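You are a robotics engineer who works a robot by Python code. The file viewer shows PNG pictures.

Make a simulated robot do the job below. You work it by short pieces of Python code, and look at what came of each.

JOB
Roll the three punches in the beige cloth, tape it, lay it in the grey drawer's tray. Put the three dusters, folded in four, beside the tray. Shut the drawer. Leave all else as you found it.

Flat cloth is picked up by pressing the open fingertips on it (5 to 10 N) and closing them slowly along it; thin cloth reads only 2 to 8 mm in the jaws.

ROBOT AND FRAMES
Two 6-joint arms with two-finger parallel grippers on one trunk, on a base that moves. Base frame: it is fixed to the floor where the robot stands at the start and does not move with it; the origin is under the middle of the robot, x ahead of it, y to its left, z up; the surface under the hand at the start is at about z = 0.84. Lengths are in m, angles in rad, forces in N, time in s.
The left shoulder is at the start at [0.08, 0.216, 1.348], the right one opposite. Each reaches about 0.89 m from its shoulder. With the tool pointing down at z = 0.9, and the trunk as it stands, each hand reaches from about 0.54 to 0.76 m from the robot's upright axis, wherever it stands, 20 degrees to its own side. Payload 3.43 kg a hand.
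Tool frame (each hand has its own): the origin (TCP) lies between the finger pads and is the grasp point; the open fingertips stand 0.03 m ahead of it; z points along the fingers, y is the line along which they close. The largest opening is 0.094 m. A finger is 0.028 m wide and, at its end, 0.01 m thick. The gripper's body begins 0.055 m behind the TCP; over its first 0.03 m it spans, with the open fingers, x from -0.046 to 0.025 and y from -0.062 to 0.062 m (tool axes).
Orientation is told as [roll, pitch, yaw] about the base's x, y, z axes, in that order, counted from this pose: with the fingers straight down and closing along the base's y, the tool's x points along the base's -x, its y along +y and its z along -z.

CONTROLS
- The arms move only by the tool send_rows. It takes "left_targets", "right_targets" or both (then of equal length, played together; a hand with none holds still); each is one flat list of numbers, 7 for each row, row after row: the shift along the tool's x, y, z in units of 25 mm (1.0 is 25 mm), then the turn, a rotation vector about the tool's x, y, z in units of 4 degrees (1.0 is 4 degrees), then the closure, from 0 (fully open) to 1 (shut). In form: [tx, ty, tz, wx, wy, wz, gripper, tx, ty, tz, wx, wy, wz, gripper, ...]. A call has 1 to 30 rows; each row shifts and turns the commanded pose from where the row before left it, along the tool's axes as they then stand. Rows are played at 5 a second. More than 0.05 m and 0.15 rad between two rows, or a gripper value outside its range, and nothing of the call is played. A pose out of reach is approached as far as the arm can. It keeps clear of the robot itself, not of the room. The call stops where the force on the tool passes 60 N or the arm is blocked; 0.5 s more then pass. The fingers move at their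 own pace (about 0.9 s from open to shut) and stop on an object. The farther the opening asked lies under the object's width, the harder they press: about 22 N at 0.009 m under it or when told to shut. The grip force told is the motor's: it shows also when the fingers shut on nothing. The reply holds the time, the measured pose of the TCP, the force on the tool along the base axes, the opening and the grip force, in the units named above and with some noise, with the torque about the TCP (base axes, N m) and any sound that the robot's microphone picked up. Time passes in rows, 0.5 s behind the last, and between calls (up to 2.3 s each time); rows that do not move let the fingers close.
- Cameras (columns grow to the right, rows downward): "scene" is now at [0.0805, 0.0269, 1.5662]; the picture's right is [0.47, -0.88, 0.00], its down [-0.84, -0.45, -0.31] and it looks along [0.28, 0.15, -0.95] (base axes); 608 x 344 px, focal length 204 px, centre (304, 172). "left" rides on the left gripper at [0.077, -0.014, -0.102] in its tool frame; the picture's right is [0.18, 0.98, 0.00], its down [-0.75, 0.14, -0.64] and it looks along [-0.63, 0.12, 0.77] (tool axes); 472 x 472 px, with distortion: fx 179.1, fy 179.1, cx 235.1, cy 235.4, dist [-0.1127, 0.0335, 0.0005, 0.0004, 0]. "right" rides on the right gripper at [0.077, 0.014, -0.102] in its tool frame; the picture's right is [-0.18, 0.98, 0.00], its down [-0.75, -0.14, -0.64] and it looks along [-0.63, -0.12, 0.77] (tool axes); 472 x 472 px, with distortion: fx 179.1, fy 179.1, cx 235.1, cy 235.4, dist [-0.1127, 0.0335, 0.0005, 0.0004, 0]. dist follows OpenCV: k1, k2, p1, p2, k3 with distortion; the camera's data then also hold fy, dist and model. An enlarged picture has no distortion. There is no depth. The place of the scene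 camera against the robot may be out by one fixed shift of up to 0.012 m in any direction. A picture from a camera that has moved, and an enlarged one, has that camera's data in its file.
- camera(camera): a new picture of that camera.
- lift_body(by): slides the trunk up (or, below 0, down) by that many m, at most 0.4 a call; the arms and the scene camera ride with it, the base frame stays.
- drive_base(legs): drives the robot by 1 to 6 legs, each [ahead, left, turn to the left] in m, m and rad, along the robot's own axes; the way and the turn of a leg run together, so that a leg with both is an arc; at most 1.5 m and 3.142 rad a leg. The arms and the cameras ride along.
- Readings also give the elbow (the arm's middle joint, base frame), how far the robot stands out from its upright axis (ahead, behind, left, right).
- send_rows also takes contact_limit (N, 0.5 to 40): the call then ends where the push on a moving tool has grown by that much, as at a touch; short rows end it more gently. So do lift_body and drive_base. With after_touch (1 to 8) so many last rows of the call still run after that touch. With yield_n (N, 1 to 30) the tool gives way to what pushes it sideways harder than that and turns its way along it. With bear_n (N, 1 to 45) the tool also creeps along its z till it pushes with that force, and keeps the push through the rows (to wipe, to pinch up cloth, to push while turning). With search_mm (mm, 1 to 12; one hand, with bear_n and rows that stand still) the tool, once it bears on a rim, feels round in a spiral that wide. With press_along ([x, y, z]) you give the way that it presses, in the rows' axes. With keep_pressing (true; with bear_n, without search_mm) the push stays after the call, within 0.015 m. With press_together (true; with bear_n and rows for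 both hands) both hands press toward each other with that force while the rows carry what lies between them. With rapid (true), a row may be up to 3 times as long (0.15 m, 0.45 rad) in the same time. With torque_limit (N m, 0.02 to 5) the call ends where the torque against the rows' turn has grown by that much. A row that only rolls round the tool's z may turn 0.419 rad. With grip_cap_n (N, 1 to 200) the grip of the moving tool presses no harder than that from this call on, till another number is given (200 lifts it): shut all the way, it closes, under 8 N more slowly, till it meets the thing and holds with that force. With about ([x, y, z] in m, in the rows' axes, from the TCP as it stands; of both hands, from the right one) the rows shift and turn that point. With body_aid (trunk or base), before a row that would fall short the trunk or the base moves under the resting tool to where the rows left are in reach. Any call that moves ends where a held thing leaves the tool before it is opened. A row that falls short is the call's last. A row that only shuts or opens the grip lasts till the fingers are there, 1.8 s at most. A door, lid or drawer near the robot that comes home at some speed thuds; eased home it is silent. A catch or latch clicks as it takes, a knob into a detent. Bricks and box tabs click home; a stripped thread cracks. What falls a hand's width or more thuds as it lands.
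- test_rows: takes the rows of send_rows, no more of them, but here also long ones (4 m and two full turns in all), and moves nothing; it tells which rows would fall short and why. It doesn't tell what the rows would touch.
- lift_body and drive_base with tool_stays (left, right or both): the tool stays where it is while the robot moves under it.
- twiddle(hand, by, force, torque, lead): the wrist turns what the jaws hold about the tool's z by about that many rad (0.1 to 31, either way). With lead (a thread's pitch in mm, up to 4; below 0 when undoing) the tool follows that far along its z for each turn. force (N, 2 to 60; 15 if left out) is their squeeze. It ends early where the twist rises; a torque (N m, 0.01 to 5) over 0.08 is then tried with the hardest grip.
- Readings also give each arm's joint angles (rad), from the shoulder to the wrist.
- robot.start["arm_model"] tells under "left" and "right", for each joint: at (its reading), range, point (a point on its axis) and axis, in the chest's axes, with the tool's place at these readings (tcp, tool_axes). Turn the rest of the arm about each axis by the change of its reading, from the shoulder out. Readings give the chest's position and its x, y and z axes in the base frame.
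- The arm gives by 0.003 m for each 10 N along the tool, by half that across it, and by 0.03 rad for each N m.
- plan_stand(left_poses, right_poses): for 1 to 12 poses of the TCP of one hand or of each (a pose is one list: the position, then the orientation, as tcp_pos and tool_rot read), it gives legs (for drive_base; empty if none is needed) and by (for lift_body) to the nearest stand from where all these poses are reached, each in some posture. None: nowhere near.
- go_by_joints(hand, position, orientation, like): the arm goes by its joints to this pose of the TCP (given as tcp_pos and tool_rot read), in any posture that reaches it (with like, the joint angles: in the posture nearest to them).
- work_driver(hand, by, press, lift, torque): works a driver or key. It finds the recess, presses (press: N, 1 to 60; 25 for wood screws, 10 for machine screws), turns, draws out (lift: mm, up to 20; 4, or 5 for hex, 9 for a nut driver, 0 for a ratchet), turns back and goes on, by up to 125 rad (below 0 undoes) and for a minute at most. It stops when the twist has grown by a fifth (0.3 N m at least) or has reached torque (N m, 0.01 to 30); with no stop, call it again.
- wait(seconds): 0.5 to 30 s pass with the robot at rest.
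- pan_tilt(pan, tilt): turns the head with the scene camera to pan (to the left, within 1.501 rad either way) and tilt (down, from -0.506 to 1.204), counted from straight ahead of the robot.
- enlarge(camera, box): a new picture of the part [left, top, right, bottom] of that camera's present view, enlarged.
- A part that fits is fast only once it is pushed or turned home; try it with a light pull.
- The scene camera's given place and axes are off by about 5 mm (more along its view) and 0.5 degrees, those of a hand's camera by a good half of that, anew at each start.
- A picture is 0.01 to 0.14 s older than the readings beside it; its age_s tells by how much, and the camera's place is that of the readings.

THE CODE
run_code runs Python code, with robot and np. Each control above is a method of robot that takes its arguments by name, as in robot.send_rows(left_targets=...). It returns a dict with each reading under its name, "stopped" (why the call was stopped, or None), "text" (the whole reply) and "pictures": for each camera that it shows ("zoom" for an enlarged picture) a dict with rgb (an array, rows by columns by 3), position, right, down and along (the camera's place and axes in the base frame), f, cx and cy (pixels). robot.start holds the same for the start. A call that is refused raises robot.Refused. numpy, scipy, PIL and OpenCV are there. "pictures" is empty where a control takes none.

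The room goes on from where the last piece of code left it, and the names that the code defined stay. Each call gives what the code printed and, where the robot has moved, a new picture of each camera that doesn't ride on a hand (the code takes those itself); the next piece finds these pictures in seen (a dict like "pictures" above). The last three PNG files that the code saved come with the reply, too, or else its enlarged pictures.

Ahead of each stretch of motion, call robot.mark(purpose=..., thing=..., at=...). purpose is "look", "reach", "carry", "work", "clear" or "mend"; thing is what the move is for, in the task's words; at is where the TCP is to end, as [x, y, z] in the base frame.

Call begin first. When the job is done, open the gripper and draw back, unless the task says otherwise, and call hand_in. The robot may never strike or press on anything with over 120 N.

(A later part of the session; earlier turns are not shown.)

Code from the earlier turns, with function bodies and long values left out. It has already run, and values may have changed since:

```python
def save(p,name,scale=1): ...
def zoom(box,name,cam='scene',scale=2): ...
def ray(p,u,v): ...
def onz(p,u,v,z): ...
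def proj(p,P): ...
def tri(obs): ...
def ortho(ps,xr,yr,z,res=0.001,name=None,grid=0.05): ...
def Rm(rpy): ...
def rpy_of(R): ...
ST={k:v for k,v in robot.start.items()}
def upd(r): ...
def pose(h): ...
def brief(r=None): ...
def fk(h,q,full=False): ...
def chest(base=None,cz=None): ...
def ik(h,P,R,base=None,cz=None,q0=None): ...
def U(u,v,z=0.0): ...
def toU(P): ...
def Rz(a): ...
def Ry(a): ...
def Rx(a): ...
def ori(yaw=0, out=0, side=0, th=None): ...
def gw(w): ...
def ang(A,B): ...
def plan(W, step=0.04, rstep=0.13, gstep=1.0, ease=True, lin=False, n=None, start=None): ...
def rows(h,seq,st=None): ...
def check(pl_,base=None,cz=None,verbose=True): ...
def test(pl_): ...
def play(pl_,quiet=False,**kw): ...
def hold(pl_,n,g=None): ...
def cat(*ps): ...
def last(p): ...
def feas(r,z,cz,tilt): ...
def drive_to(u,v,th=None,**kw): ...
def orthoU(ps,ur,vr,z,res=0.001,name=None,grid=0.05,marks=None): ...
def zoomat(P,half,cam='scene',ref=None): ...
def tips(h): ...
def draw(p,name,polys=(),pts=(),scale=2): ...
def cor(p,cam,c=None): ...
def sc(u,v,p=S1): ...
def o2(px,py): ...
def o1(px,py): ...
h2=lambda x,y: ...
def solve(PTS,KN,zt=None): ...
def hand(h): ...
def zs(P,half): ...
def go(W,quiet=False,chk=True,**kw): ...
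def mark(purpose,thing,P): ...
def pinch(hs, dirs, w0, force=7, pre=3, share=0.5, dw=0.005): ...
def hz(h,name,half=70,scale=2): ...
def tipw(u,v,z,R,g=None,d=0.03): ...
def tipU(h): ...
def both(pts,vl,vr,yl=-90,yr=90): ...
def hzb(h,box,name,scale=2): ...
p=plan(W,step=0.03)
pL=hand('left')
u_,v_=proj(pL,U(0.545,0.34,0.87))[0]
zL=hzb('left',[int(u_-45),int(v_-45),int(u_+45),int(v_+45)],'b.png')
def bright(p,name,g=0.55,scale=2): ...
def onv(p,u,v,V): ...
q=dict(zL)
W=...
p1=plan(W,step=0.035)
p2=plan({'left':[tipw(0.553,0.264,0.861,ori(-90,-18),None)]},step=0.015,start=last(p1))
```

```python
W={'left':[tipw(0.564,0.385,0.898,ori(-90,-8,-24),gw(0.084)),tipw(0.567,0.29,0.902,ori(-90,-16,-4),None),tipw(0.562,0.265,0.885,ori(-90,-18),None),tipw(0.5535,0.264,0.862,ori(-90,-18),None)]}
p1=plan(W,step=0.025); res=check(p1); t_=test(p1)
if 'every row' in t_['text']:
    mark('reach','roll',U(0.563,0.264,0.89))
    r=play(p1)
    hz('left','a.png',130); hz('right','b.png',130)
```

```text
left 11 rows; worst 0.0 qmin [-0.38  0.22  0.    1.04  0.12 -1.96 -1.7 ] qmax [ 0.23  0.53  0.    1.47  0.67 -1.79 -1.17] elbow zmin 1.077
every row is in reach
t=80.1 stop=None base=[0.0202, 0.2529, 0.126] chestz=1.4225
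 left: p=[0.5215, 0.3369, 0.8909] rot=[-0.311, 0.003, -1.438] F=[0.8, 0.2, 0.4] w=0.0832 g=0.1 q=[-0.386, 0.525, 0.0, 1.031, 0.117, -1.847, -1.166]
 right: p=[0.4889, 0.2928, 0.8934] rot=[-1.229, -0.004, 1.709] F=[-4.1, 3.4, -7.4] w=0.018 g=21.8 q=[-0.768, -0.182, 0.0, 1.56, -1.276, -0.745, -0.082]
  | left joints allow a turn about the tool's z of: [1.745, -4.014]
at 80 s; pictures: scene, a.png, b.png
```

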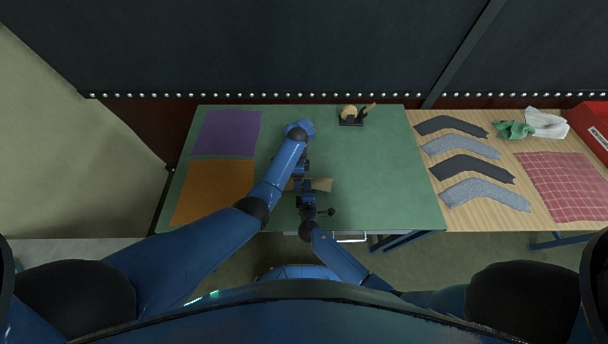

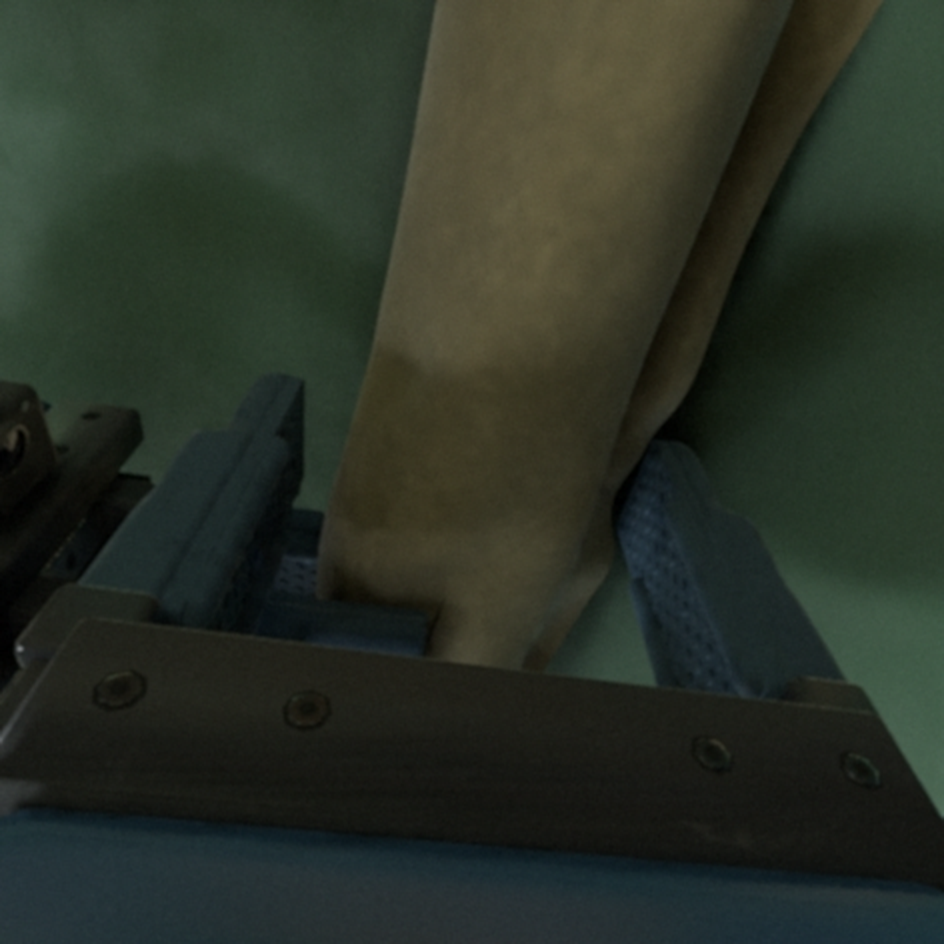

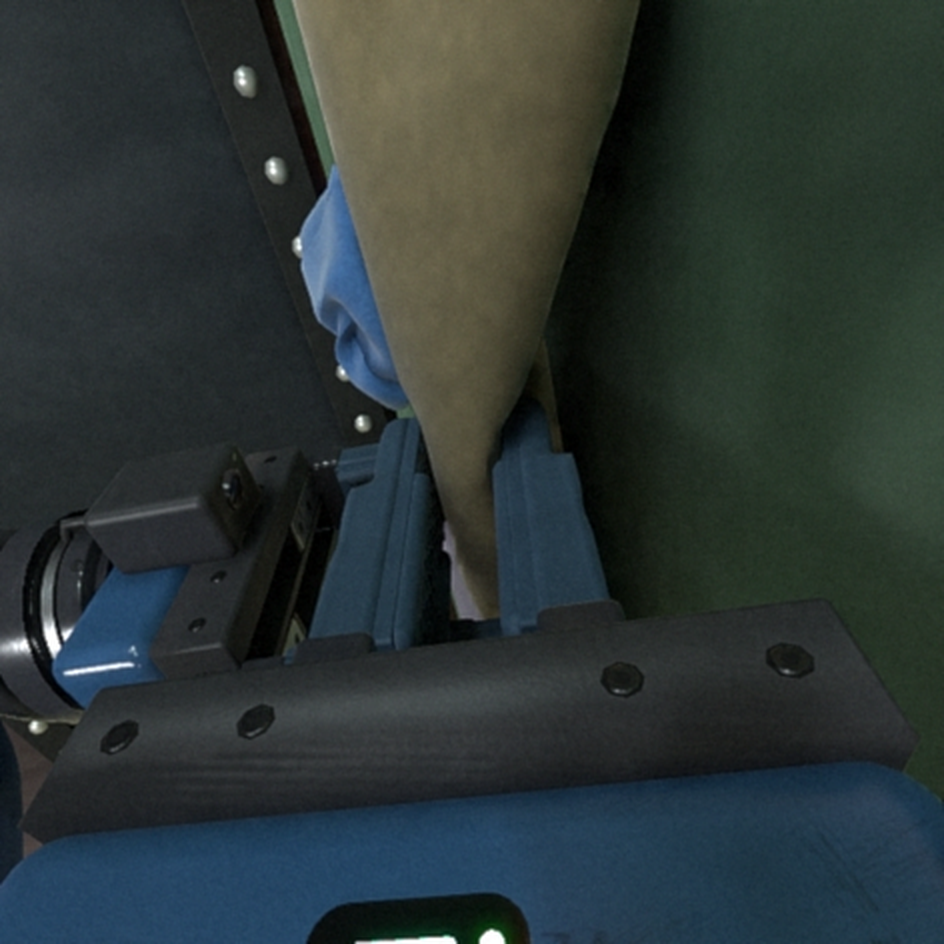

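```python
Rb=ori(-90,-18)
seq=[tipw(0.5535-0.3*d,0.264,0.862-d,Rb,gw(w)) for w,d in((0.075,0.0),(0.066,0.001),(0.058,0.003),(0.050,0.004),(0.042,0.005),(0.0,0.005),(0.0,0.005))]
mark('work','roll',seq[-1][0])
r=play({'left':seq})
hz('left','a.png',130); hz('right','b.png',130)
```

```text
t=83.0 stop=None base=[0.0203, 0.2529, 0.126] chestz=1.4225
 left: p=[0.5215, 0.3373, 0.8861] rot=[-0.314, -0.002, -1.435] F=[3.2, 0.7, 0.1] w=0.0372 g=22.2 q=[-0.382, 0.527, 0.0, 1.014, 0.122, -1.829, -1.168]
 right: p=[0.4882, 0.2926, 0.8933] rot=[-1.227, -0.003, 1.709] F=[-5.8, 4.9, -7.4] w=0.018 g=20.8 q=[-0.768, -0.185, 0.0, 1.564, -1.272, -0.745, -0.086]
  | left joints allow a turn about the tool's z of: [1.745, -4.189]
at 83 s; pictures: scene, a.png, b.png
```

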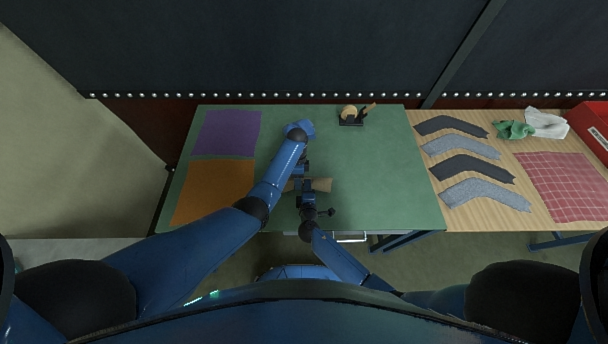

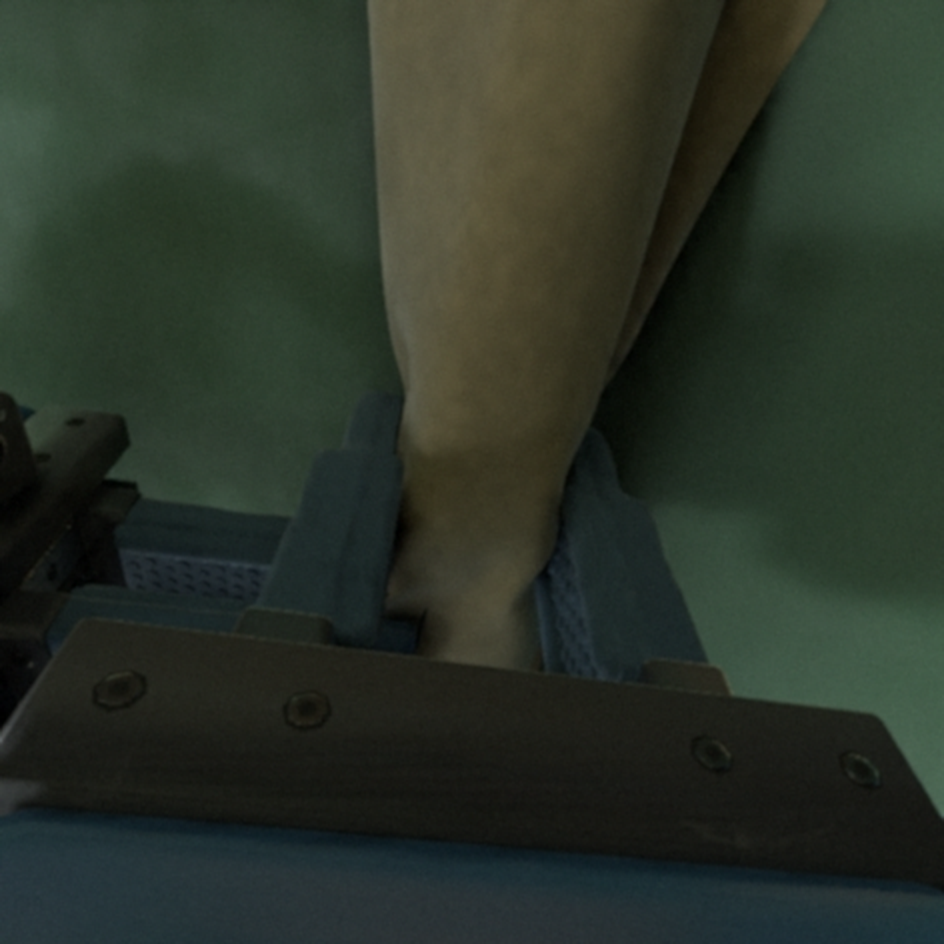

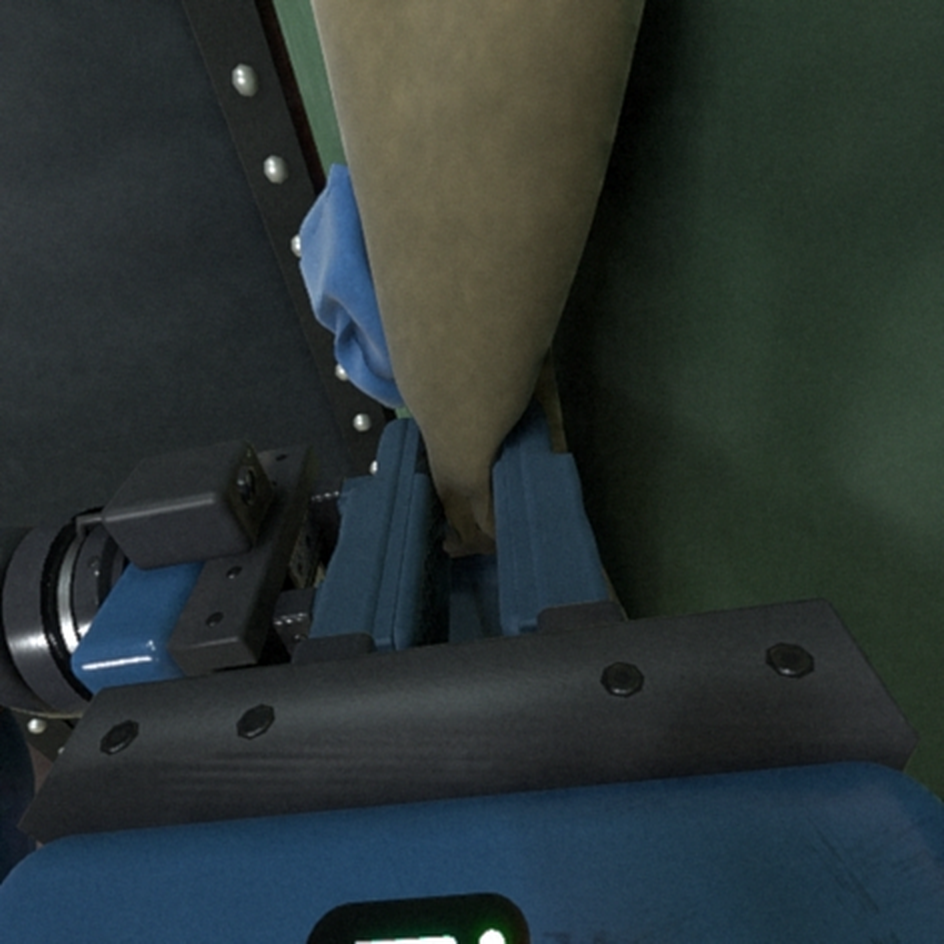

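```python
P,R=pose('right')
mark('clear','roll',U(0.55,0.02,0.92))
r=play({'right':[(P,R,gw(0.030))]},quiet=True); print(ST['left_width'])
W={'right':[(P-R[:,2]*0.03,R,None),(P-R[:,2]*0.052+U(0,-0.03),R,None),tipw(0.50,0.10,0.915,ori(90,45,10),gw(0.06)),tipw(0.55,0.055,0.895,ori(90,5,35),gw(0.08))]}
p=plan(W,step=0.03); check(p); r=play(p)
def hzat(h,P,half,name,g=0.6,rot=True):
    pp=robot.camera(camera=h)['pictures'][h]; u_,v_=proj(pp,P)[0]
    u_=np.clip(u_,half,472-half); v_=np.clip(v_,half,472-half)
    z=cor(robot.enlarge(camera=h,box=[int(u_-half),int(v_-half),int(u_+half),int(v_+half)])['pictures']['zoom'],h)
    q=dict(z)
    if rot: q['rgb']=np.rot90(np.asarray(z['rgb']),2)
    bright(q,name,g); return z
hz('left','a.png',130); zR=hzat('right',U(0.555,0.15,0.87),50,'b.png')
z=zs(U(0.55,0.247,0.86),50); save(z,'c.png',2)
```

```text
0.0364
right 14 rows; worst 0.0 qmin [-0.86 -0.45  0.    1.58 -1.26 -1.78 -1.7 ] qmax [ 0.26  0.16  0.    2.12  0.63 -0.69 -0.08] elbow zmin 1.058
t=87.2 stop=None base=[0.0203, 0.2529, 0.126] chestz=1.4225
 left: p=[0.521, 0.3369, 0.8855] rot=[-0.318, -0.002, -1.436] F=[0.6, -0.4, 0.1] w=0.0188 g=20.8 q=[-0.382, 0.532, 0.0, 1.002, 0.124, -1.827, -1.171]
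 right: p=[0.5364, 0.1108, 0.92] rot=[-0.091, -0.613, 1.705] F=[-3.1, 0.0, 0.5] w=0.0784 g=0.0 q=[0.274, 0.157, 0.0, 1.581, 0.628, -1.777, -1.698]
  | right joints allow a turn about the tool's z of: [4.712, -1.222]
at 87 s; pictures: scene, a.png, b.png, c.png
```

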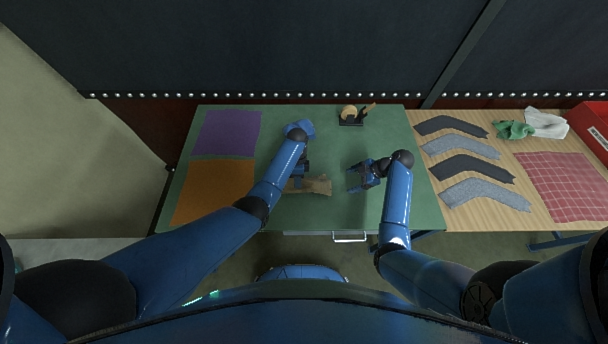

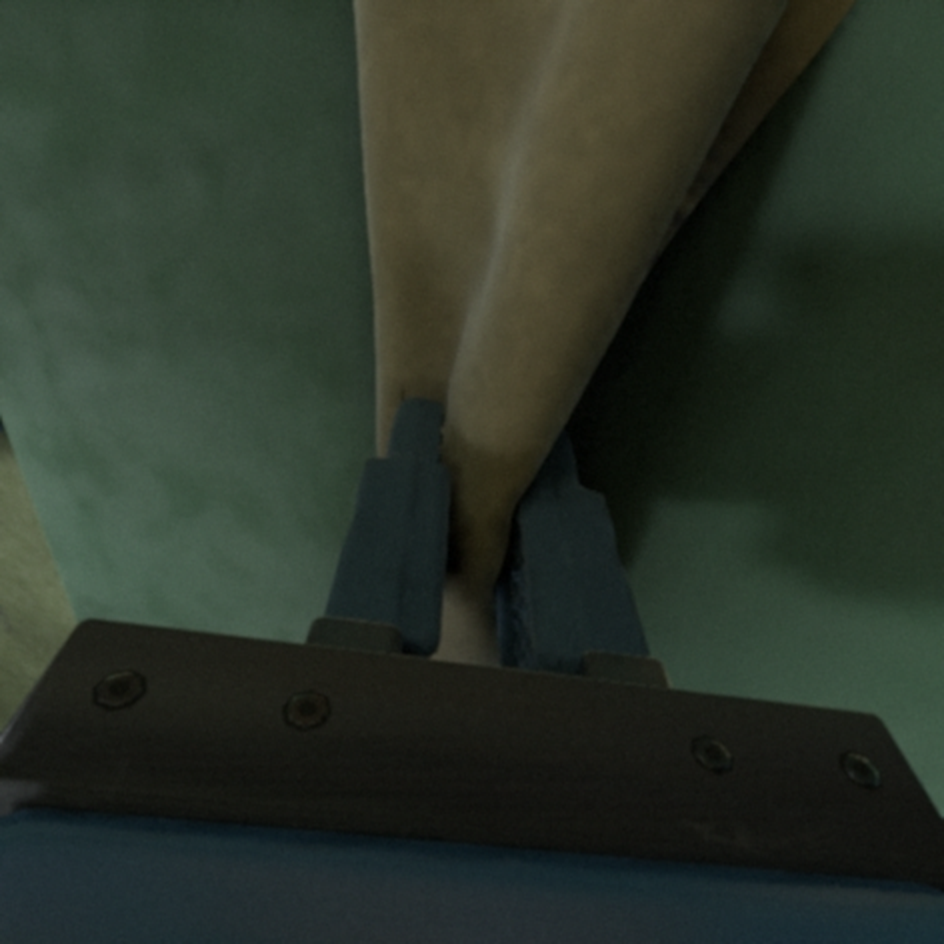

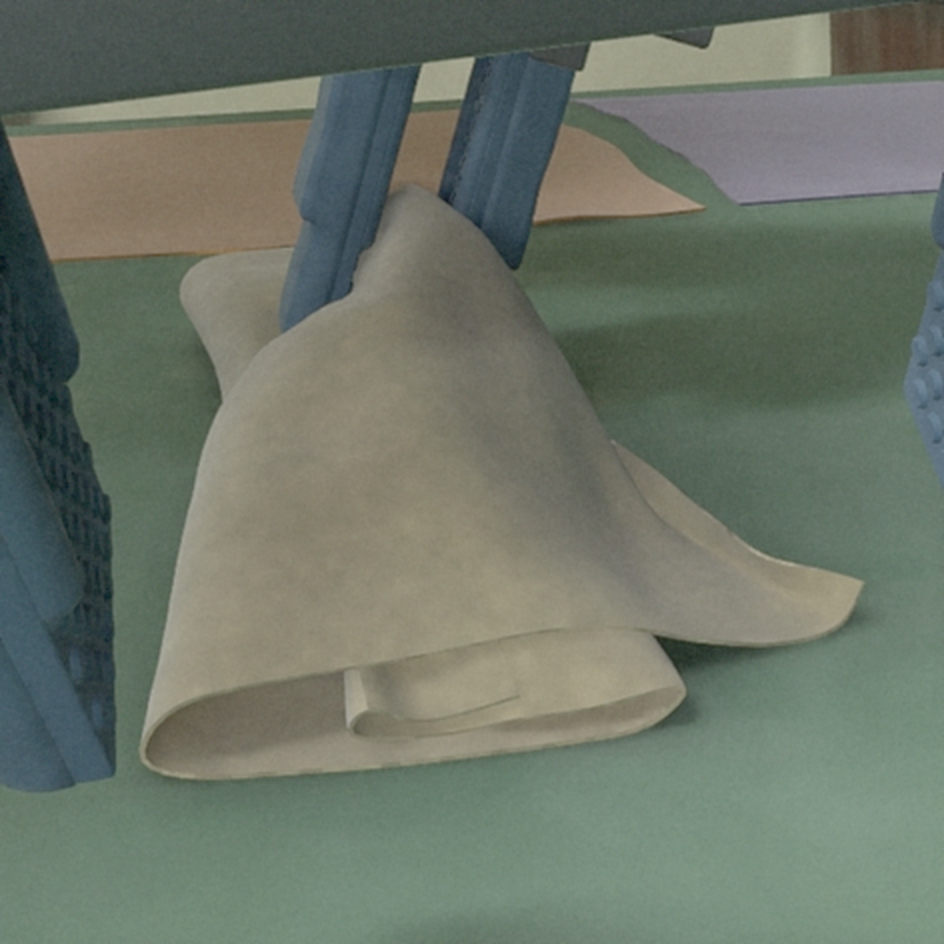

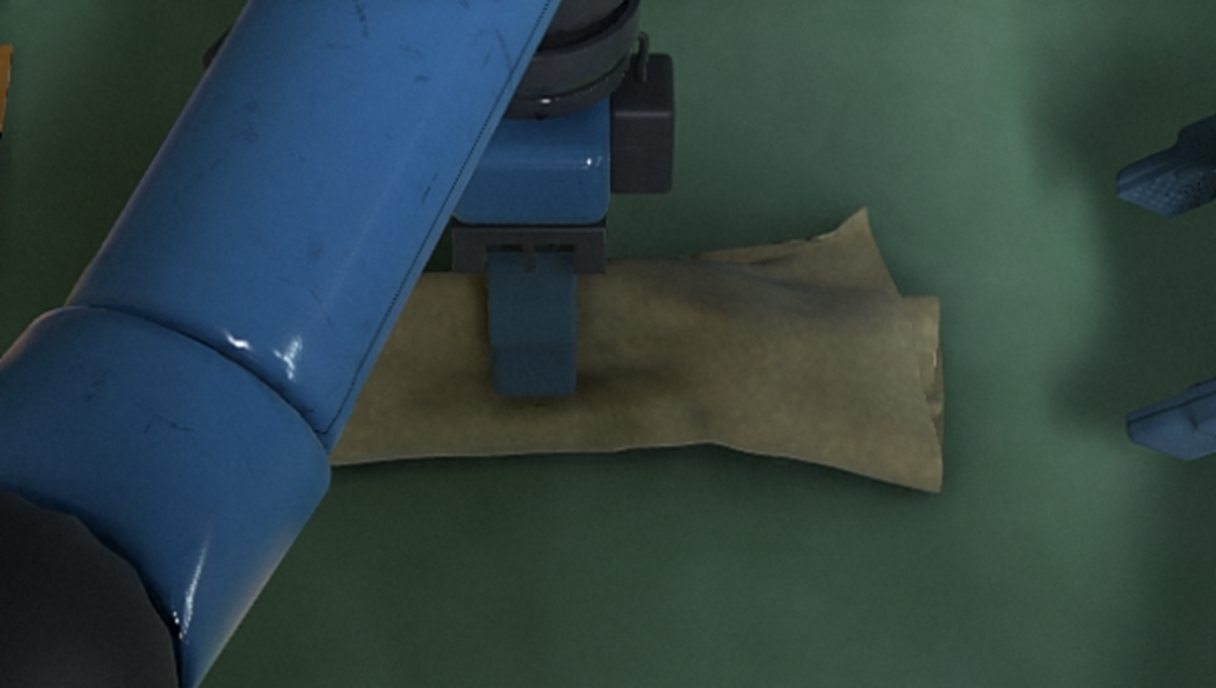

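```python
pts=[(0.554,0.876,-2),(0.549,0.883,18),(0.539,0.886,38),(0.524,0.883,53),(0.515,0.874,59)]
W={'left':[tipw(u,0.264,z,ori(-90,t),None,d=0.02) for u,z,t in pts]}
p=plan(W,step=0.012,rstep=0.1); check(p); t_=test(p)
mark('work','roll',W['left'][-1][0])
r=play(p)
hz('left','a.png',130); zR=hzat('right',U(0.535,0.15,0.87),50,'b.png')
z=zs(U(0.54,0.247,0.86),50); save(z,'c.png',2)
```

```text
left 15 rows; worst 0.0 qmin [-0.81 -0.21  0.    1.11 -0.95 -1.83 -1.16] qmax [-0.38  0.48  0.    1.78  0.11 -0.88 -0.34] elbow zmin 1.058
every row is in reach
t=90.5 stop=None base=[0.0203, 0.2529, 0.126] chestz=1.4226
 left: p=[0.4569, 0.3285, 0.8863] rot=[1.042, -0.005, -1.431] F=[4.4, 2.5, 0.4] w=0.0188 g=20.6 q=[-0.817, -0.204, 0.0, 1.669, -0.965, -0.88, -0.321]
 right: p=[0.5361, 0.1111, 0.9199] rot=[-0.092, -0.611, 1.705] F=[-2.6, -0.6, -0.5] w=0.0784 g=0.0 q=[0.272, 0.155, 0.0, 1.583, 0.628, -1.775, -1.698]
  | left joints allow a turn about the tool's z of: [2.618, -3.316]
at 91 s; pictures: scene, a.png, b.png, c.png
```

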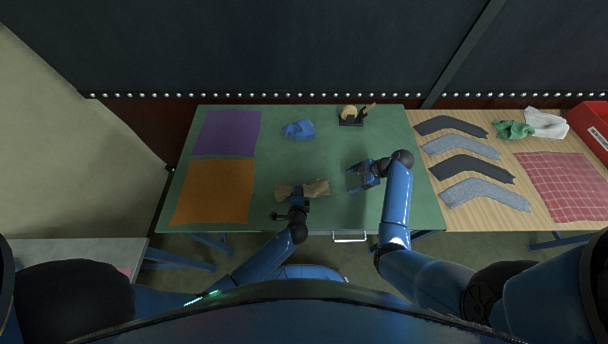

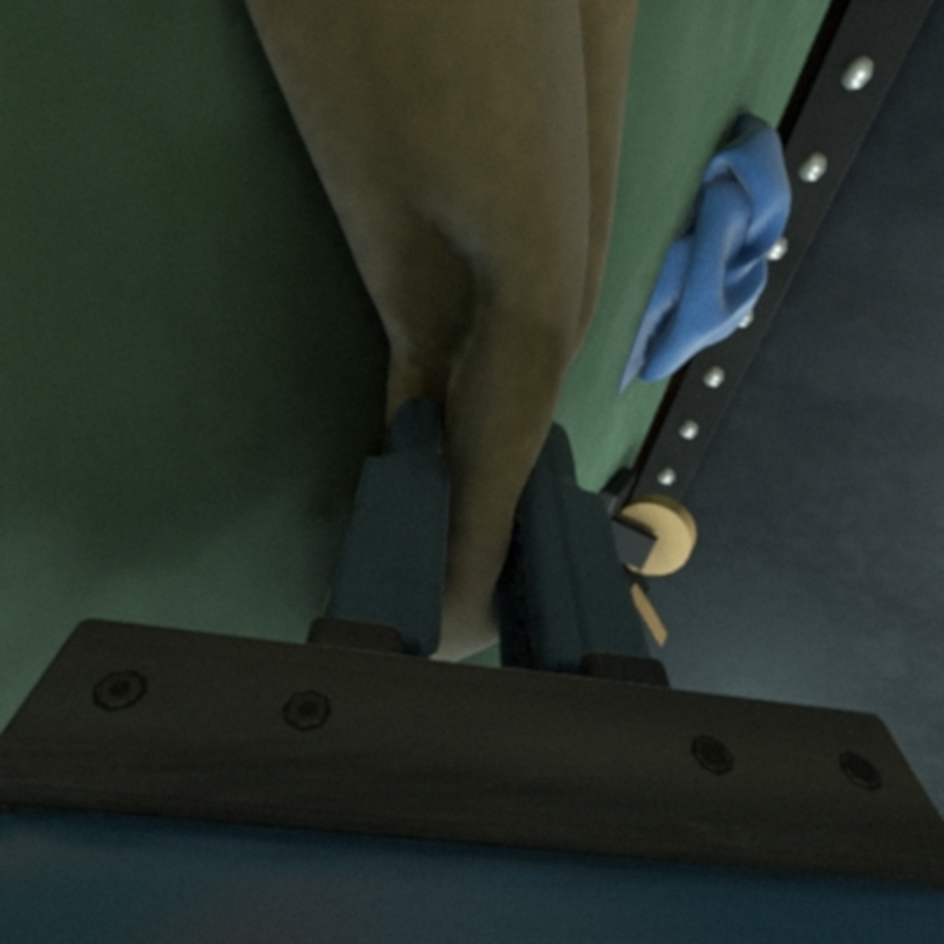

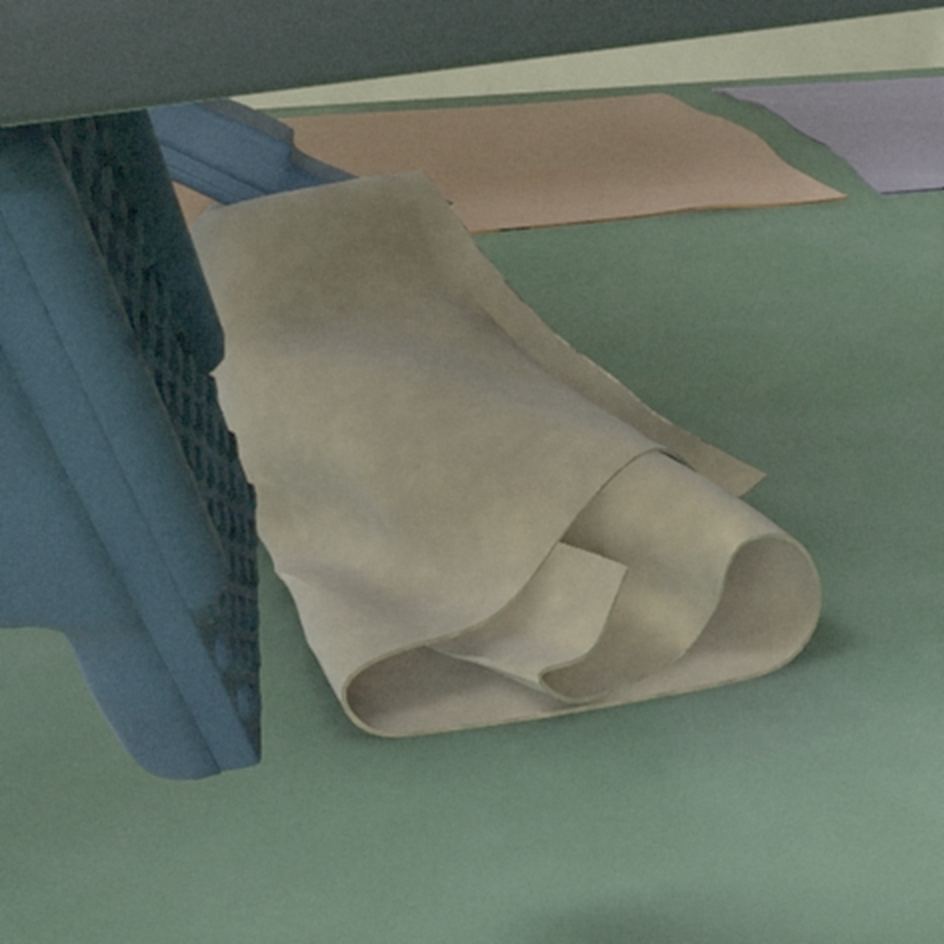

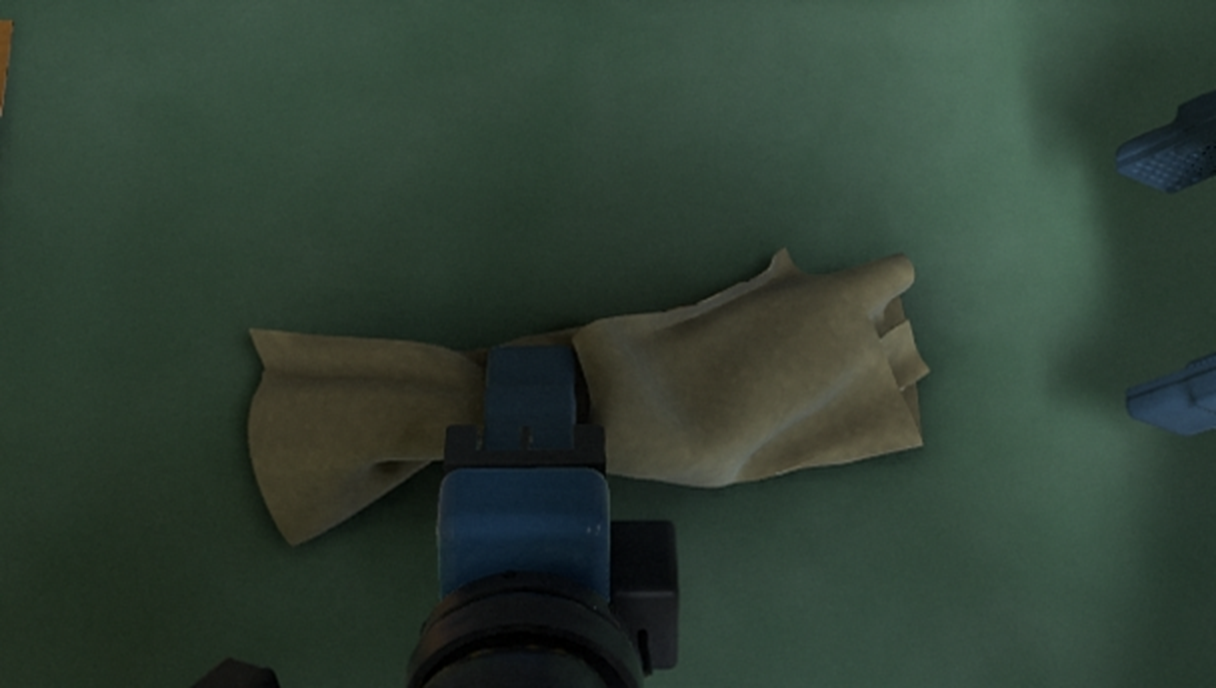

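```python
pL=hand('left'); q=dict(pL); q['rgb']=np.rot90(np.asarray(pL['rgb']),2); bright(q,'a.png',0.6)
z=zs(U(0.54,0.19,0.86),26); bright(z,'b.png',0.7)
z_=zs(U(0.53,0.31,0.86),26); bright(z_,'c.png',0.7)
print(tipU('left'),ST['left_moment'])
```

```text
[0.52285825 0.26406534 0.87116536] [-0.17, 0.01, -0.18]
at 91 s; pictures: a.png, b.png, c.png
```

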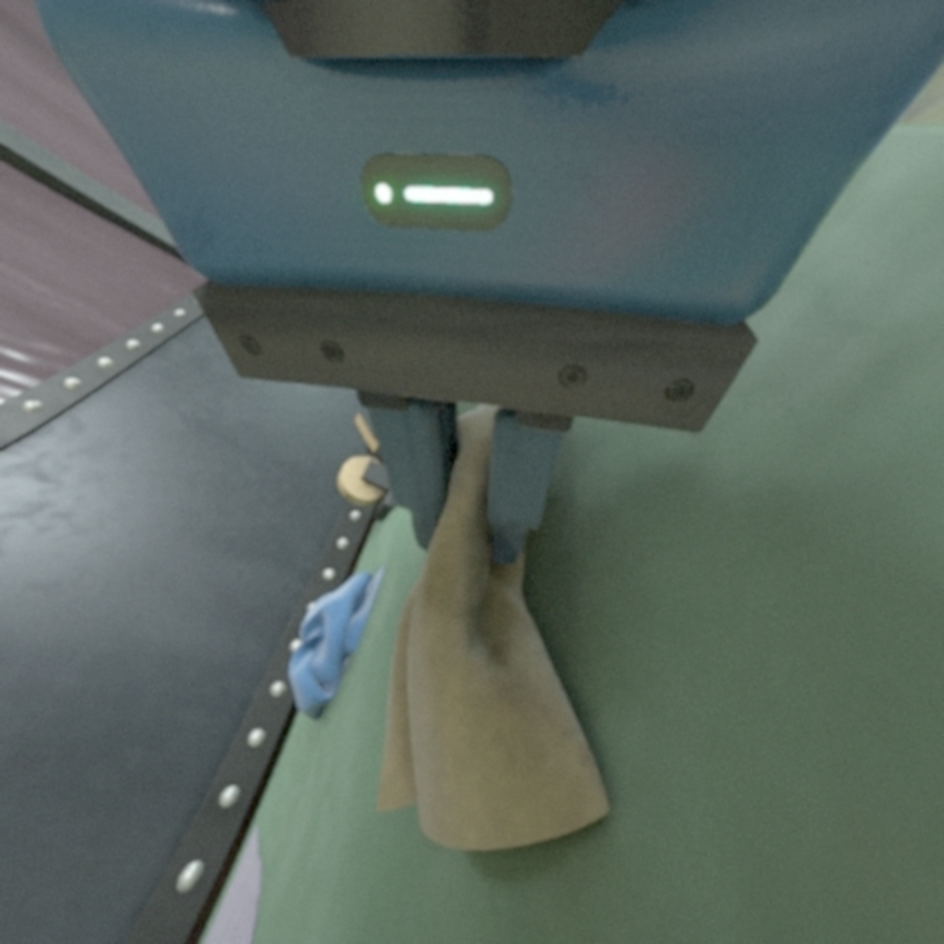

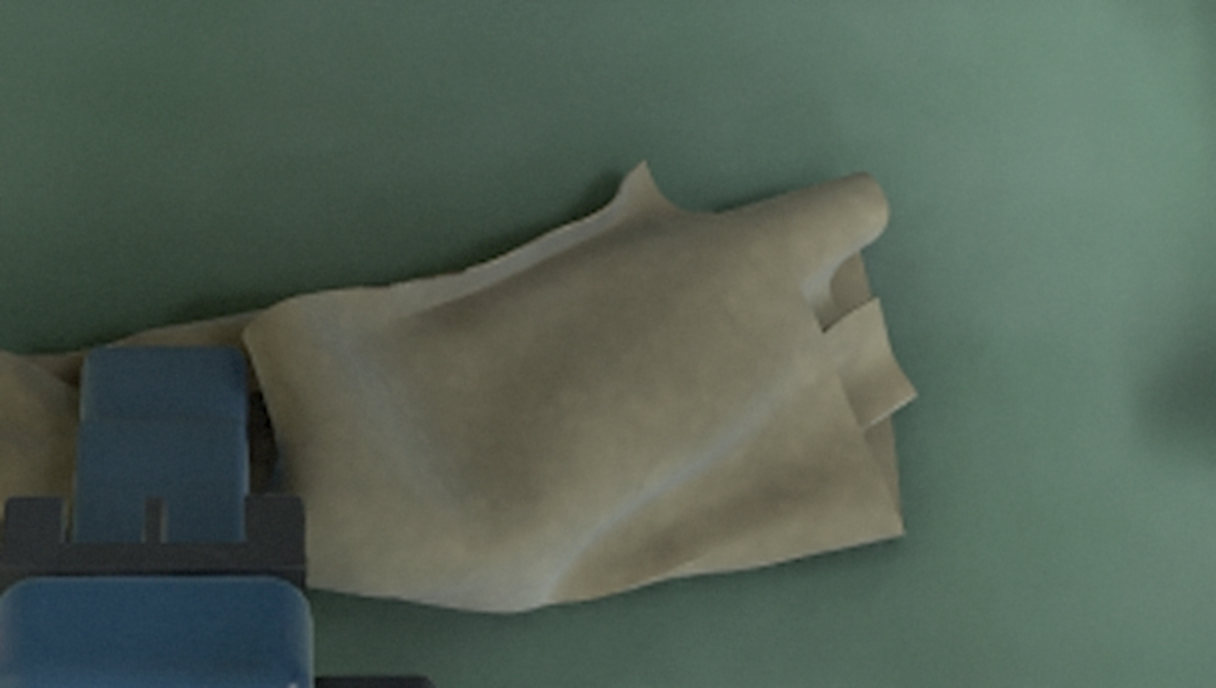

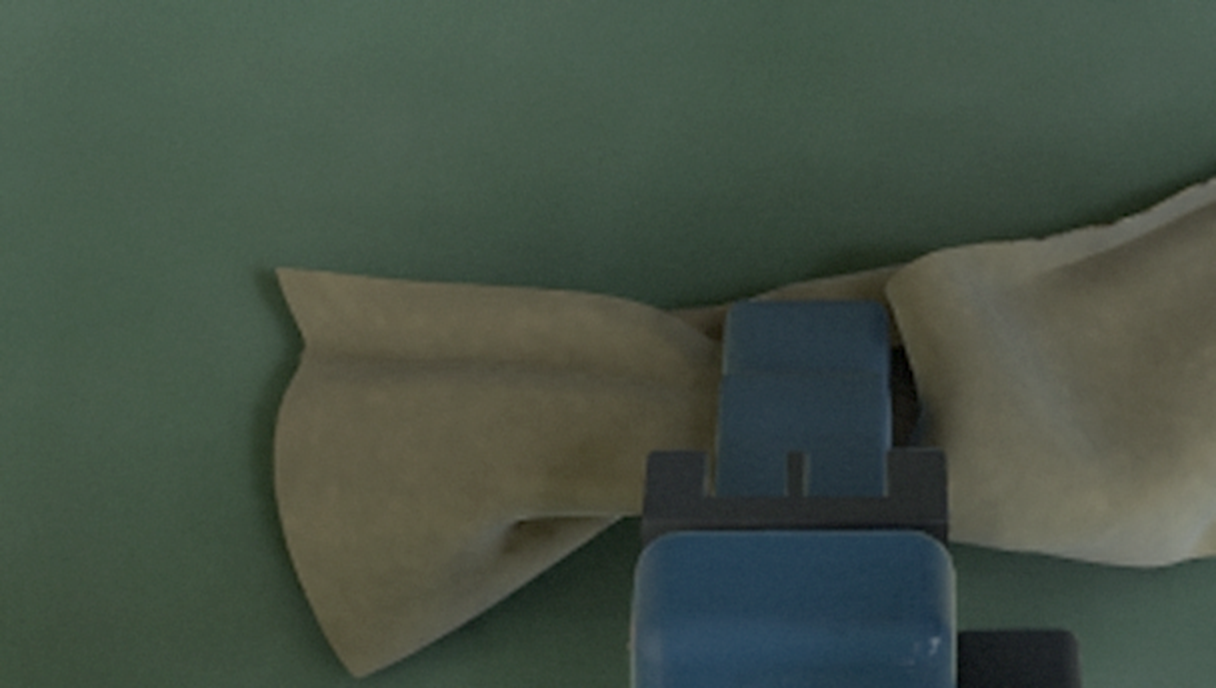

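```python
rr=lambda x,y:((943-x)/2-.25,(943-y)/2-.25)
for nm,a,b in(('bump',(213,373),(525,608)),('pleat top',(420,172),(245,335)),('corner',(765,476),(644,162)),('near end fold',(345,695),(902,532)),('far end fold',(800,555),(875,180))):
    X,e=tri([(zR,*rr(*a)),(z,*h2(*b))]); print(nm,toU(X).round(4),np.round(e,4))
for nm,a,b in(('left near corner',(607,808),(360,677)),('left corner',(380,809),(277,268))):
    X,e=tri([(pL,*rr(*a)),(z_,*h2(*b))]); print(nm,toU(X).round(4),np.round(e,4))
```

```text
bump [0.4888 0.2007 0.8741] [0.0028 0.0028]
pleat top [0.5296 0.2498 0.8987] [0.0019 0.0019]
corner [0.584  0.174  0.8561] [0.0007 0.0007]
near end fold [0.5116 0.1286 0.8481] [0.0001 0.0001]
far end fold [0.5782 0.1307 0.8603] [0.0005 0.0005]
left near corner [0.475  0.3453 0.8469] [0.0003 0.0003]
left corner [0.5458 0.3618 0.87  ] [0.0002 0.0002]
at 91 s; pictures: none, as the robot has not moved
```

```python
Rb=ori(-90,59)
mark('clear','roll',U(0.50,0.42,0.93))
r=go({'left':[tipw(0.514,0.264,0.8695,Rb,None,d=0.02)]},n=2,quiet=True)
P,R=pose('left')
r=play({'left':[(P+U(0,0,0.002),R,gw(0.030))]*2},quiet=True)
P,R=pose('left')
W={'left':[(P-R[:,2]*0.035+U(0,0,0.002),R,None),(P-R[:,2]*0.06+U(0,0.025,0.01),R,None),tipw(0.48,0.37,0.91,ori(-90,35,-15),gw(0.06)),tipw(0.515,0.425,0.885,ori(-90,5,-38),gw(0.08))]}
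p=plan(W,step=0.025); check(p); r=play(p)
zL=hzat('left',U(0.52,0.33,0.86),50,'a.png'); zR=hzat('right',U(0.535,0.15,0.86),50,'b.png')
z=zs(U(0.53,0.247,0.86),45); bright(z,'c.png',0.7)
```

```text
left 13 rows; worst 0.0 qmin [-0.92 -0.43  0.    1.66 -0.95 -1.77 -1.71] qmax [ 0.3   0.05  0.    2.15  0.68 -0.92 -0.33] elbow zmin 1.058
t=96.5 stop=None base=[0.0202, 0.2529, 0.126] chestz=1.4225
 left: p=[0.4486, 0.5085, 0.9086] rot=[0.082, -0.668, -1.435] F=[-0.2, 1.7, -0.7] w=0.0808 g=0.2 q=[0.288, 0.059, 0.0, 1.648, 0.679, -1.768, -1.707]
 right: p=[0.536, 0.1108, 0.9197] rot=[-0.092, -0.611, 1.705] F=[-1.9, -1.0, -0.2] w=0.0784 g=0.0 q=[0.272, 0.155, 0.0, 1.583, 0.628, -1.775, -1.698]
  | left joints allow a turn about the tool's z of: [1.222, -4.712]
at 97 s; pictures: scene, a.png, b.png, c.png
```

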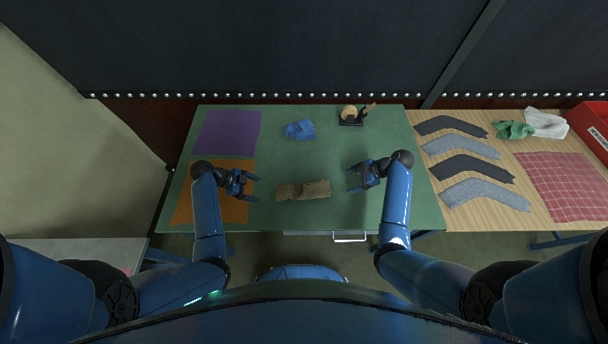

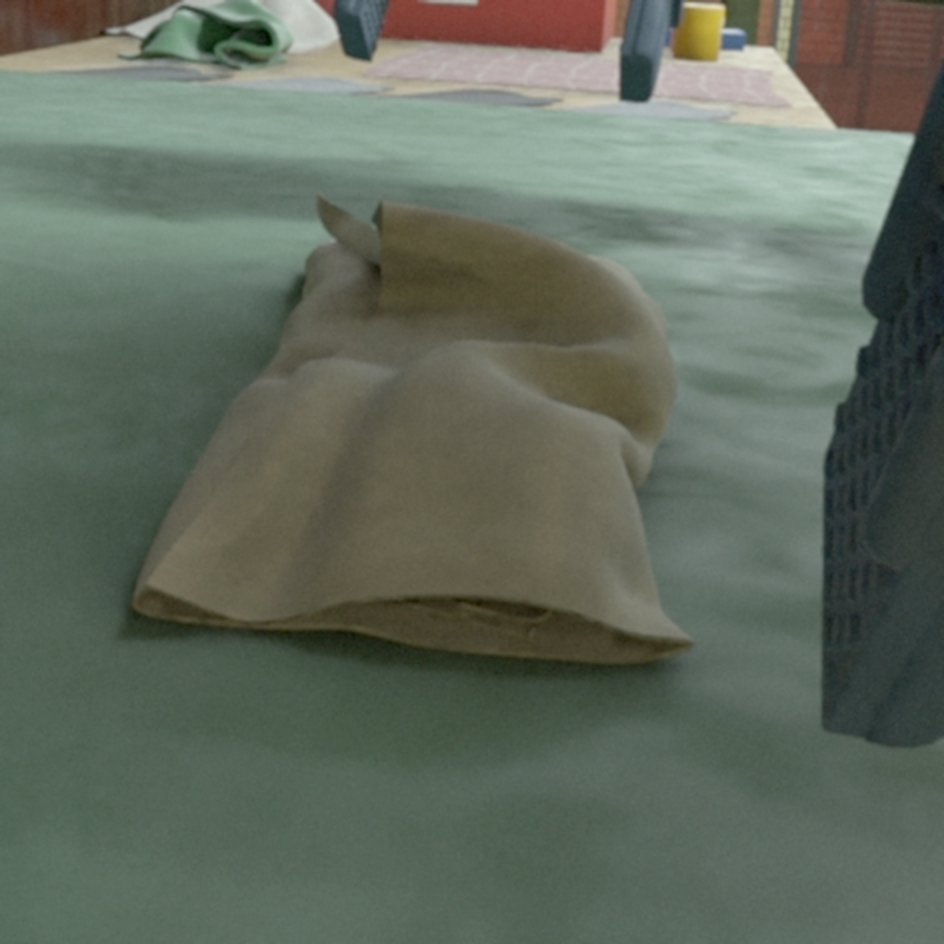

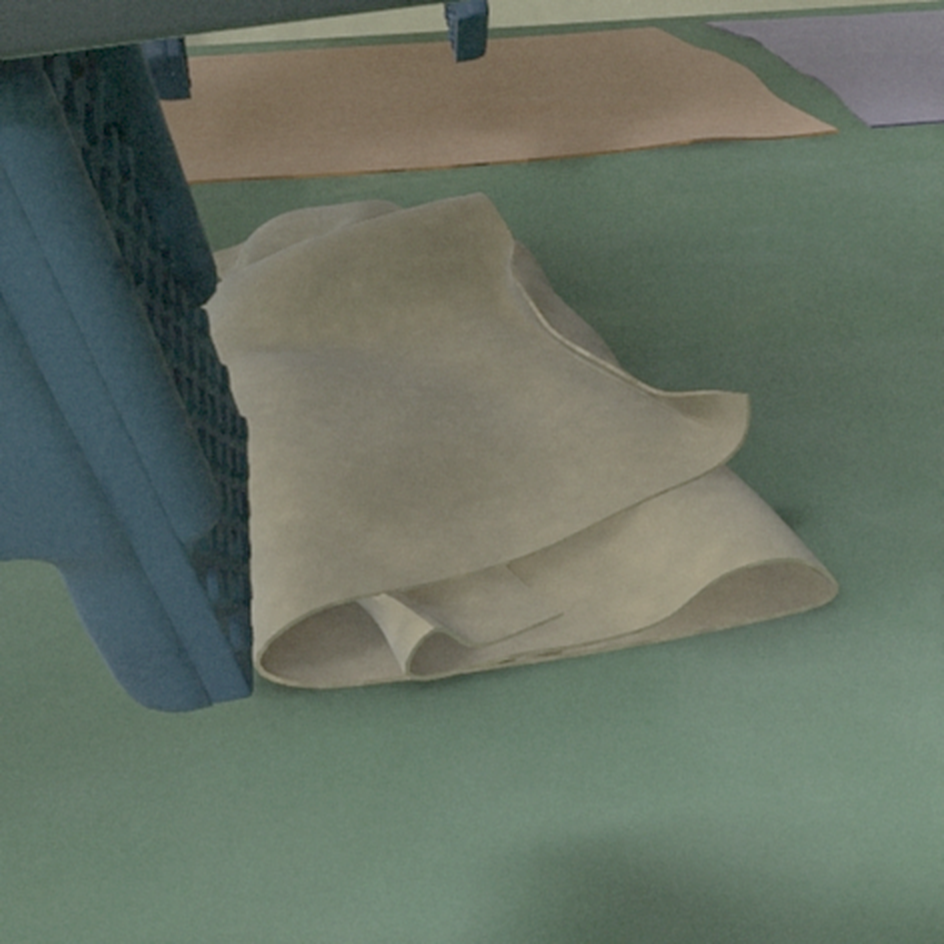

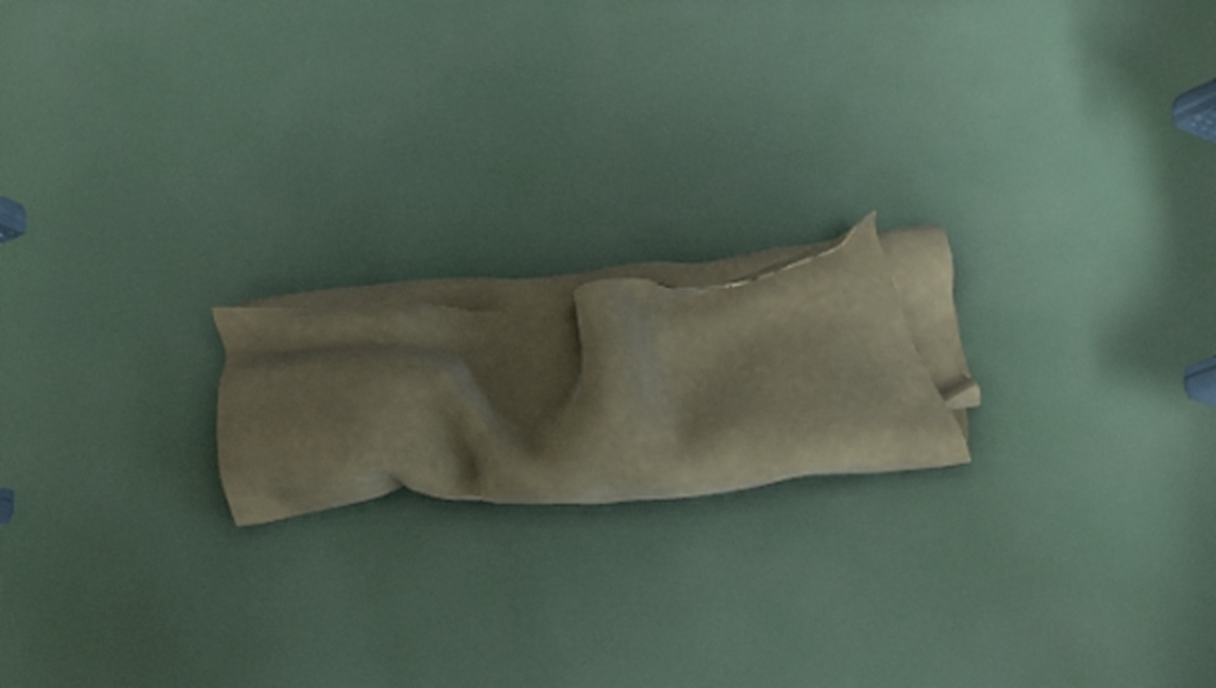

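```python
_=orthoU([z],(0.44,0.62),(0.09,0.40),0.852,res=0.0003,name='a.png',grid=0.02)
for nm,a,b in(('pleat',(383,204),(576,290)),('left corner',(150,585),(213,309)),('left near',(692,643),(237,525)),('r corner',(320,197),(874,212))):
    X,e=tri([(zL,*rr(*a)),(z,*h2(*b))]); print(nm,toU(X).round(4),np.round(e,4))
```

```text
pleat [0.5467 0.2481 0.8805] [0.0026 0.0026]
left corner [0.5556 0.3646 0.8468] [0.0016 0.0016]
left near [0.4834 0.3524 0.8429] [0.0017 0.0017]
r corner [0.5815 0.1527 0.8647] [0.0017 0.0017]
at 97 s; pictures: a.png
```

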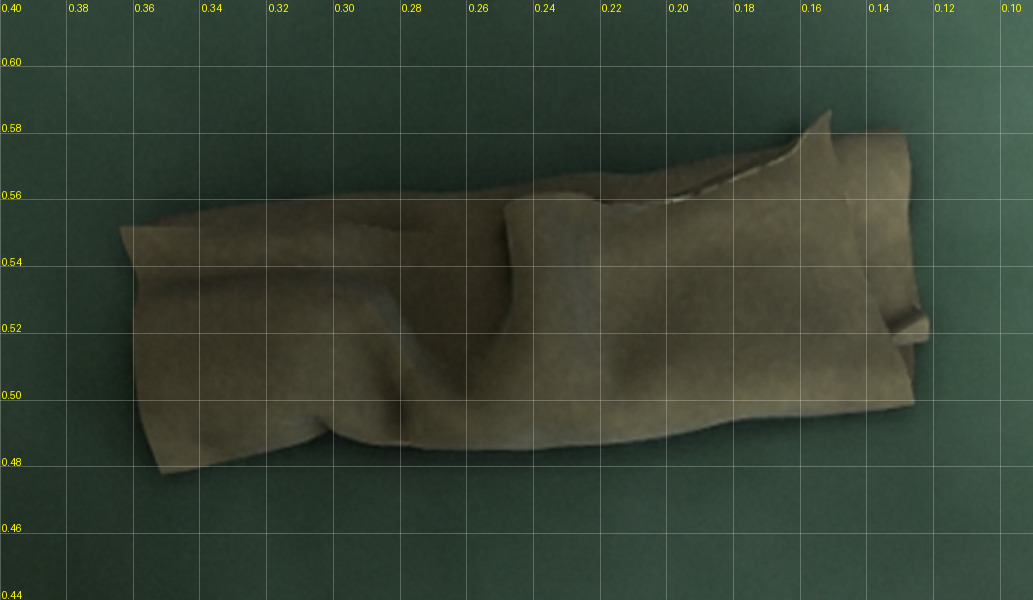

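```python
mark('mend','beige cloth outer edge',U(0.555,0.17,0.915))
W={'left':[tipw(0.535,0.37,0.895,ori(-89,2,-15),gw(0.05)),tipw(0.547,0.32,0.886,ori(-88,0,0),gw(0.04))],
   'right':[tipw(0.56,0.12,0.90,ori(98,2,14),gw(0.05)),tipw(0.565,0.168,0.888,ori(105,0,0),gw(0.04))]}
p=plan(W,step=0.03); check(p); t_=test(p); r=play(p)
zL=hzat('left',U(0.545,0.32,0.86),60,'a.png'); zR=hzat('right',U(0.565,0.165,0.86),60,'b.png')
```

```text
left 7 rows; worst 0.0 qmin [-0.33  0.05  0.    1.59  0.   -1.82 -1.66] qmax [ 0.25  0.23  0.    1.76  0.62 -1.77 -1.2 ] elbow zmin 1.063
right 7 rows; worst 0.0 qmin [-0.31  0.15  0.    1.52  0.   -1.81 -1.67] qmax [ 0.21  0.28  0.    1.67  0.57 -1.78 -1.53] elbow zmin 1.07
every row is in reach
t=98.9 stop=None base=[0.0203, 0.2529, 0.126] chestz=1.4225
 left: p=[0.4988, 0.3909, 0.9153] rot=[0.002, 0.005, -1.403] F=[2.2, 1.6, -0.3] w=0.0412 g=0.0 q=[-0.335, 0.237, 0.0, 1.58, -0.007, -1.817, -1.201]
 right: p=[0.5375, 0.2424, 0.918] rot=[-0.004, 0.0, 1.969] F=[-1.9, -1.8, 0.7] w=0.0388 g=0.2 q=[-0.305, 0.283, 0.0, 1.525, 0.0, -1.805, -1.534]
  | left joints allow a turn about the tool's z of: [1.745, -4.189]
  | right joints allow a turn about the tool's z of: [4.538, -1.396]
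at 99 s; pictures: scene, a.png, b.png
```

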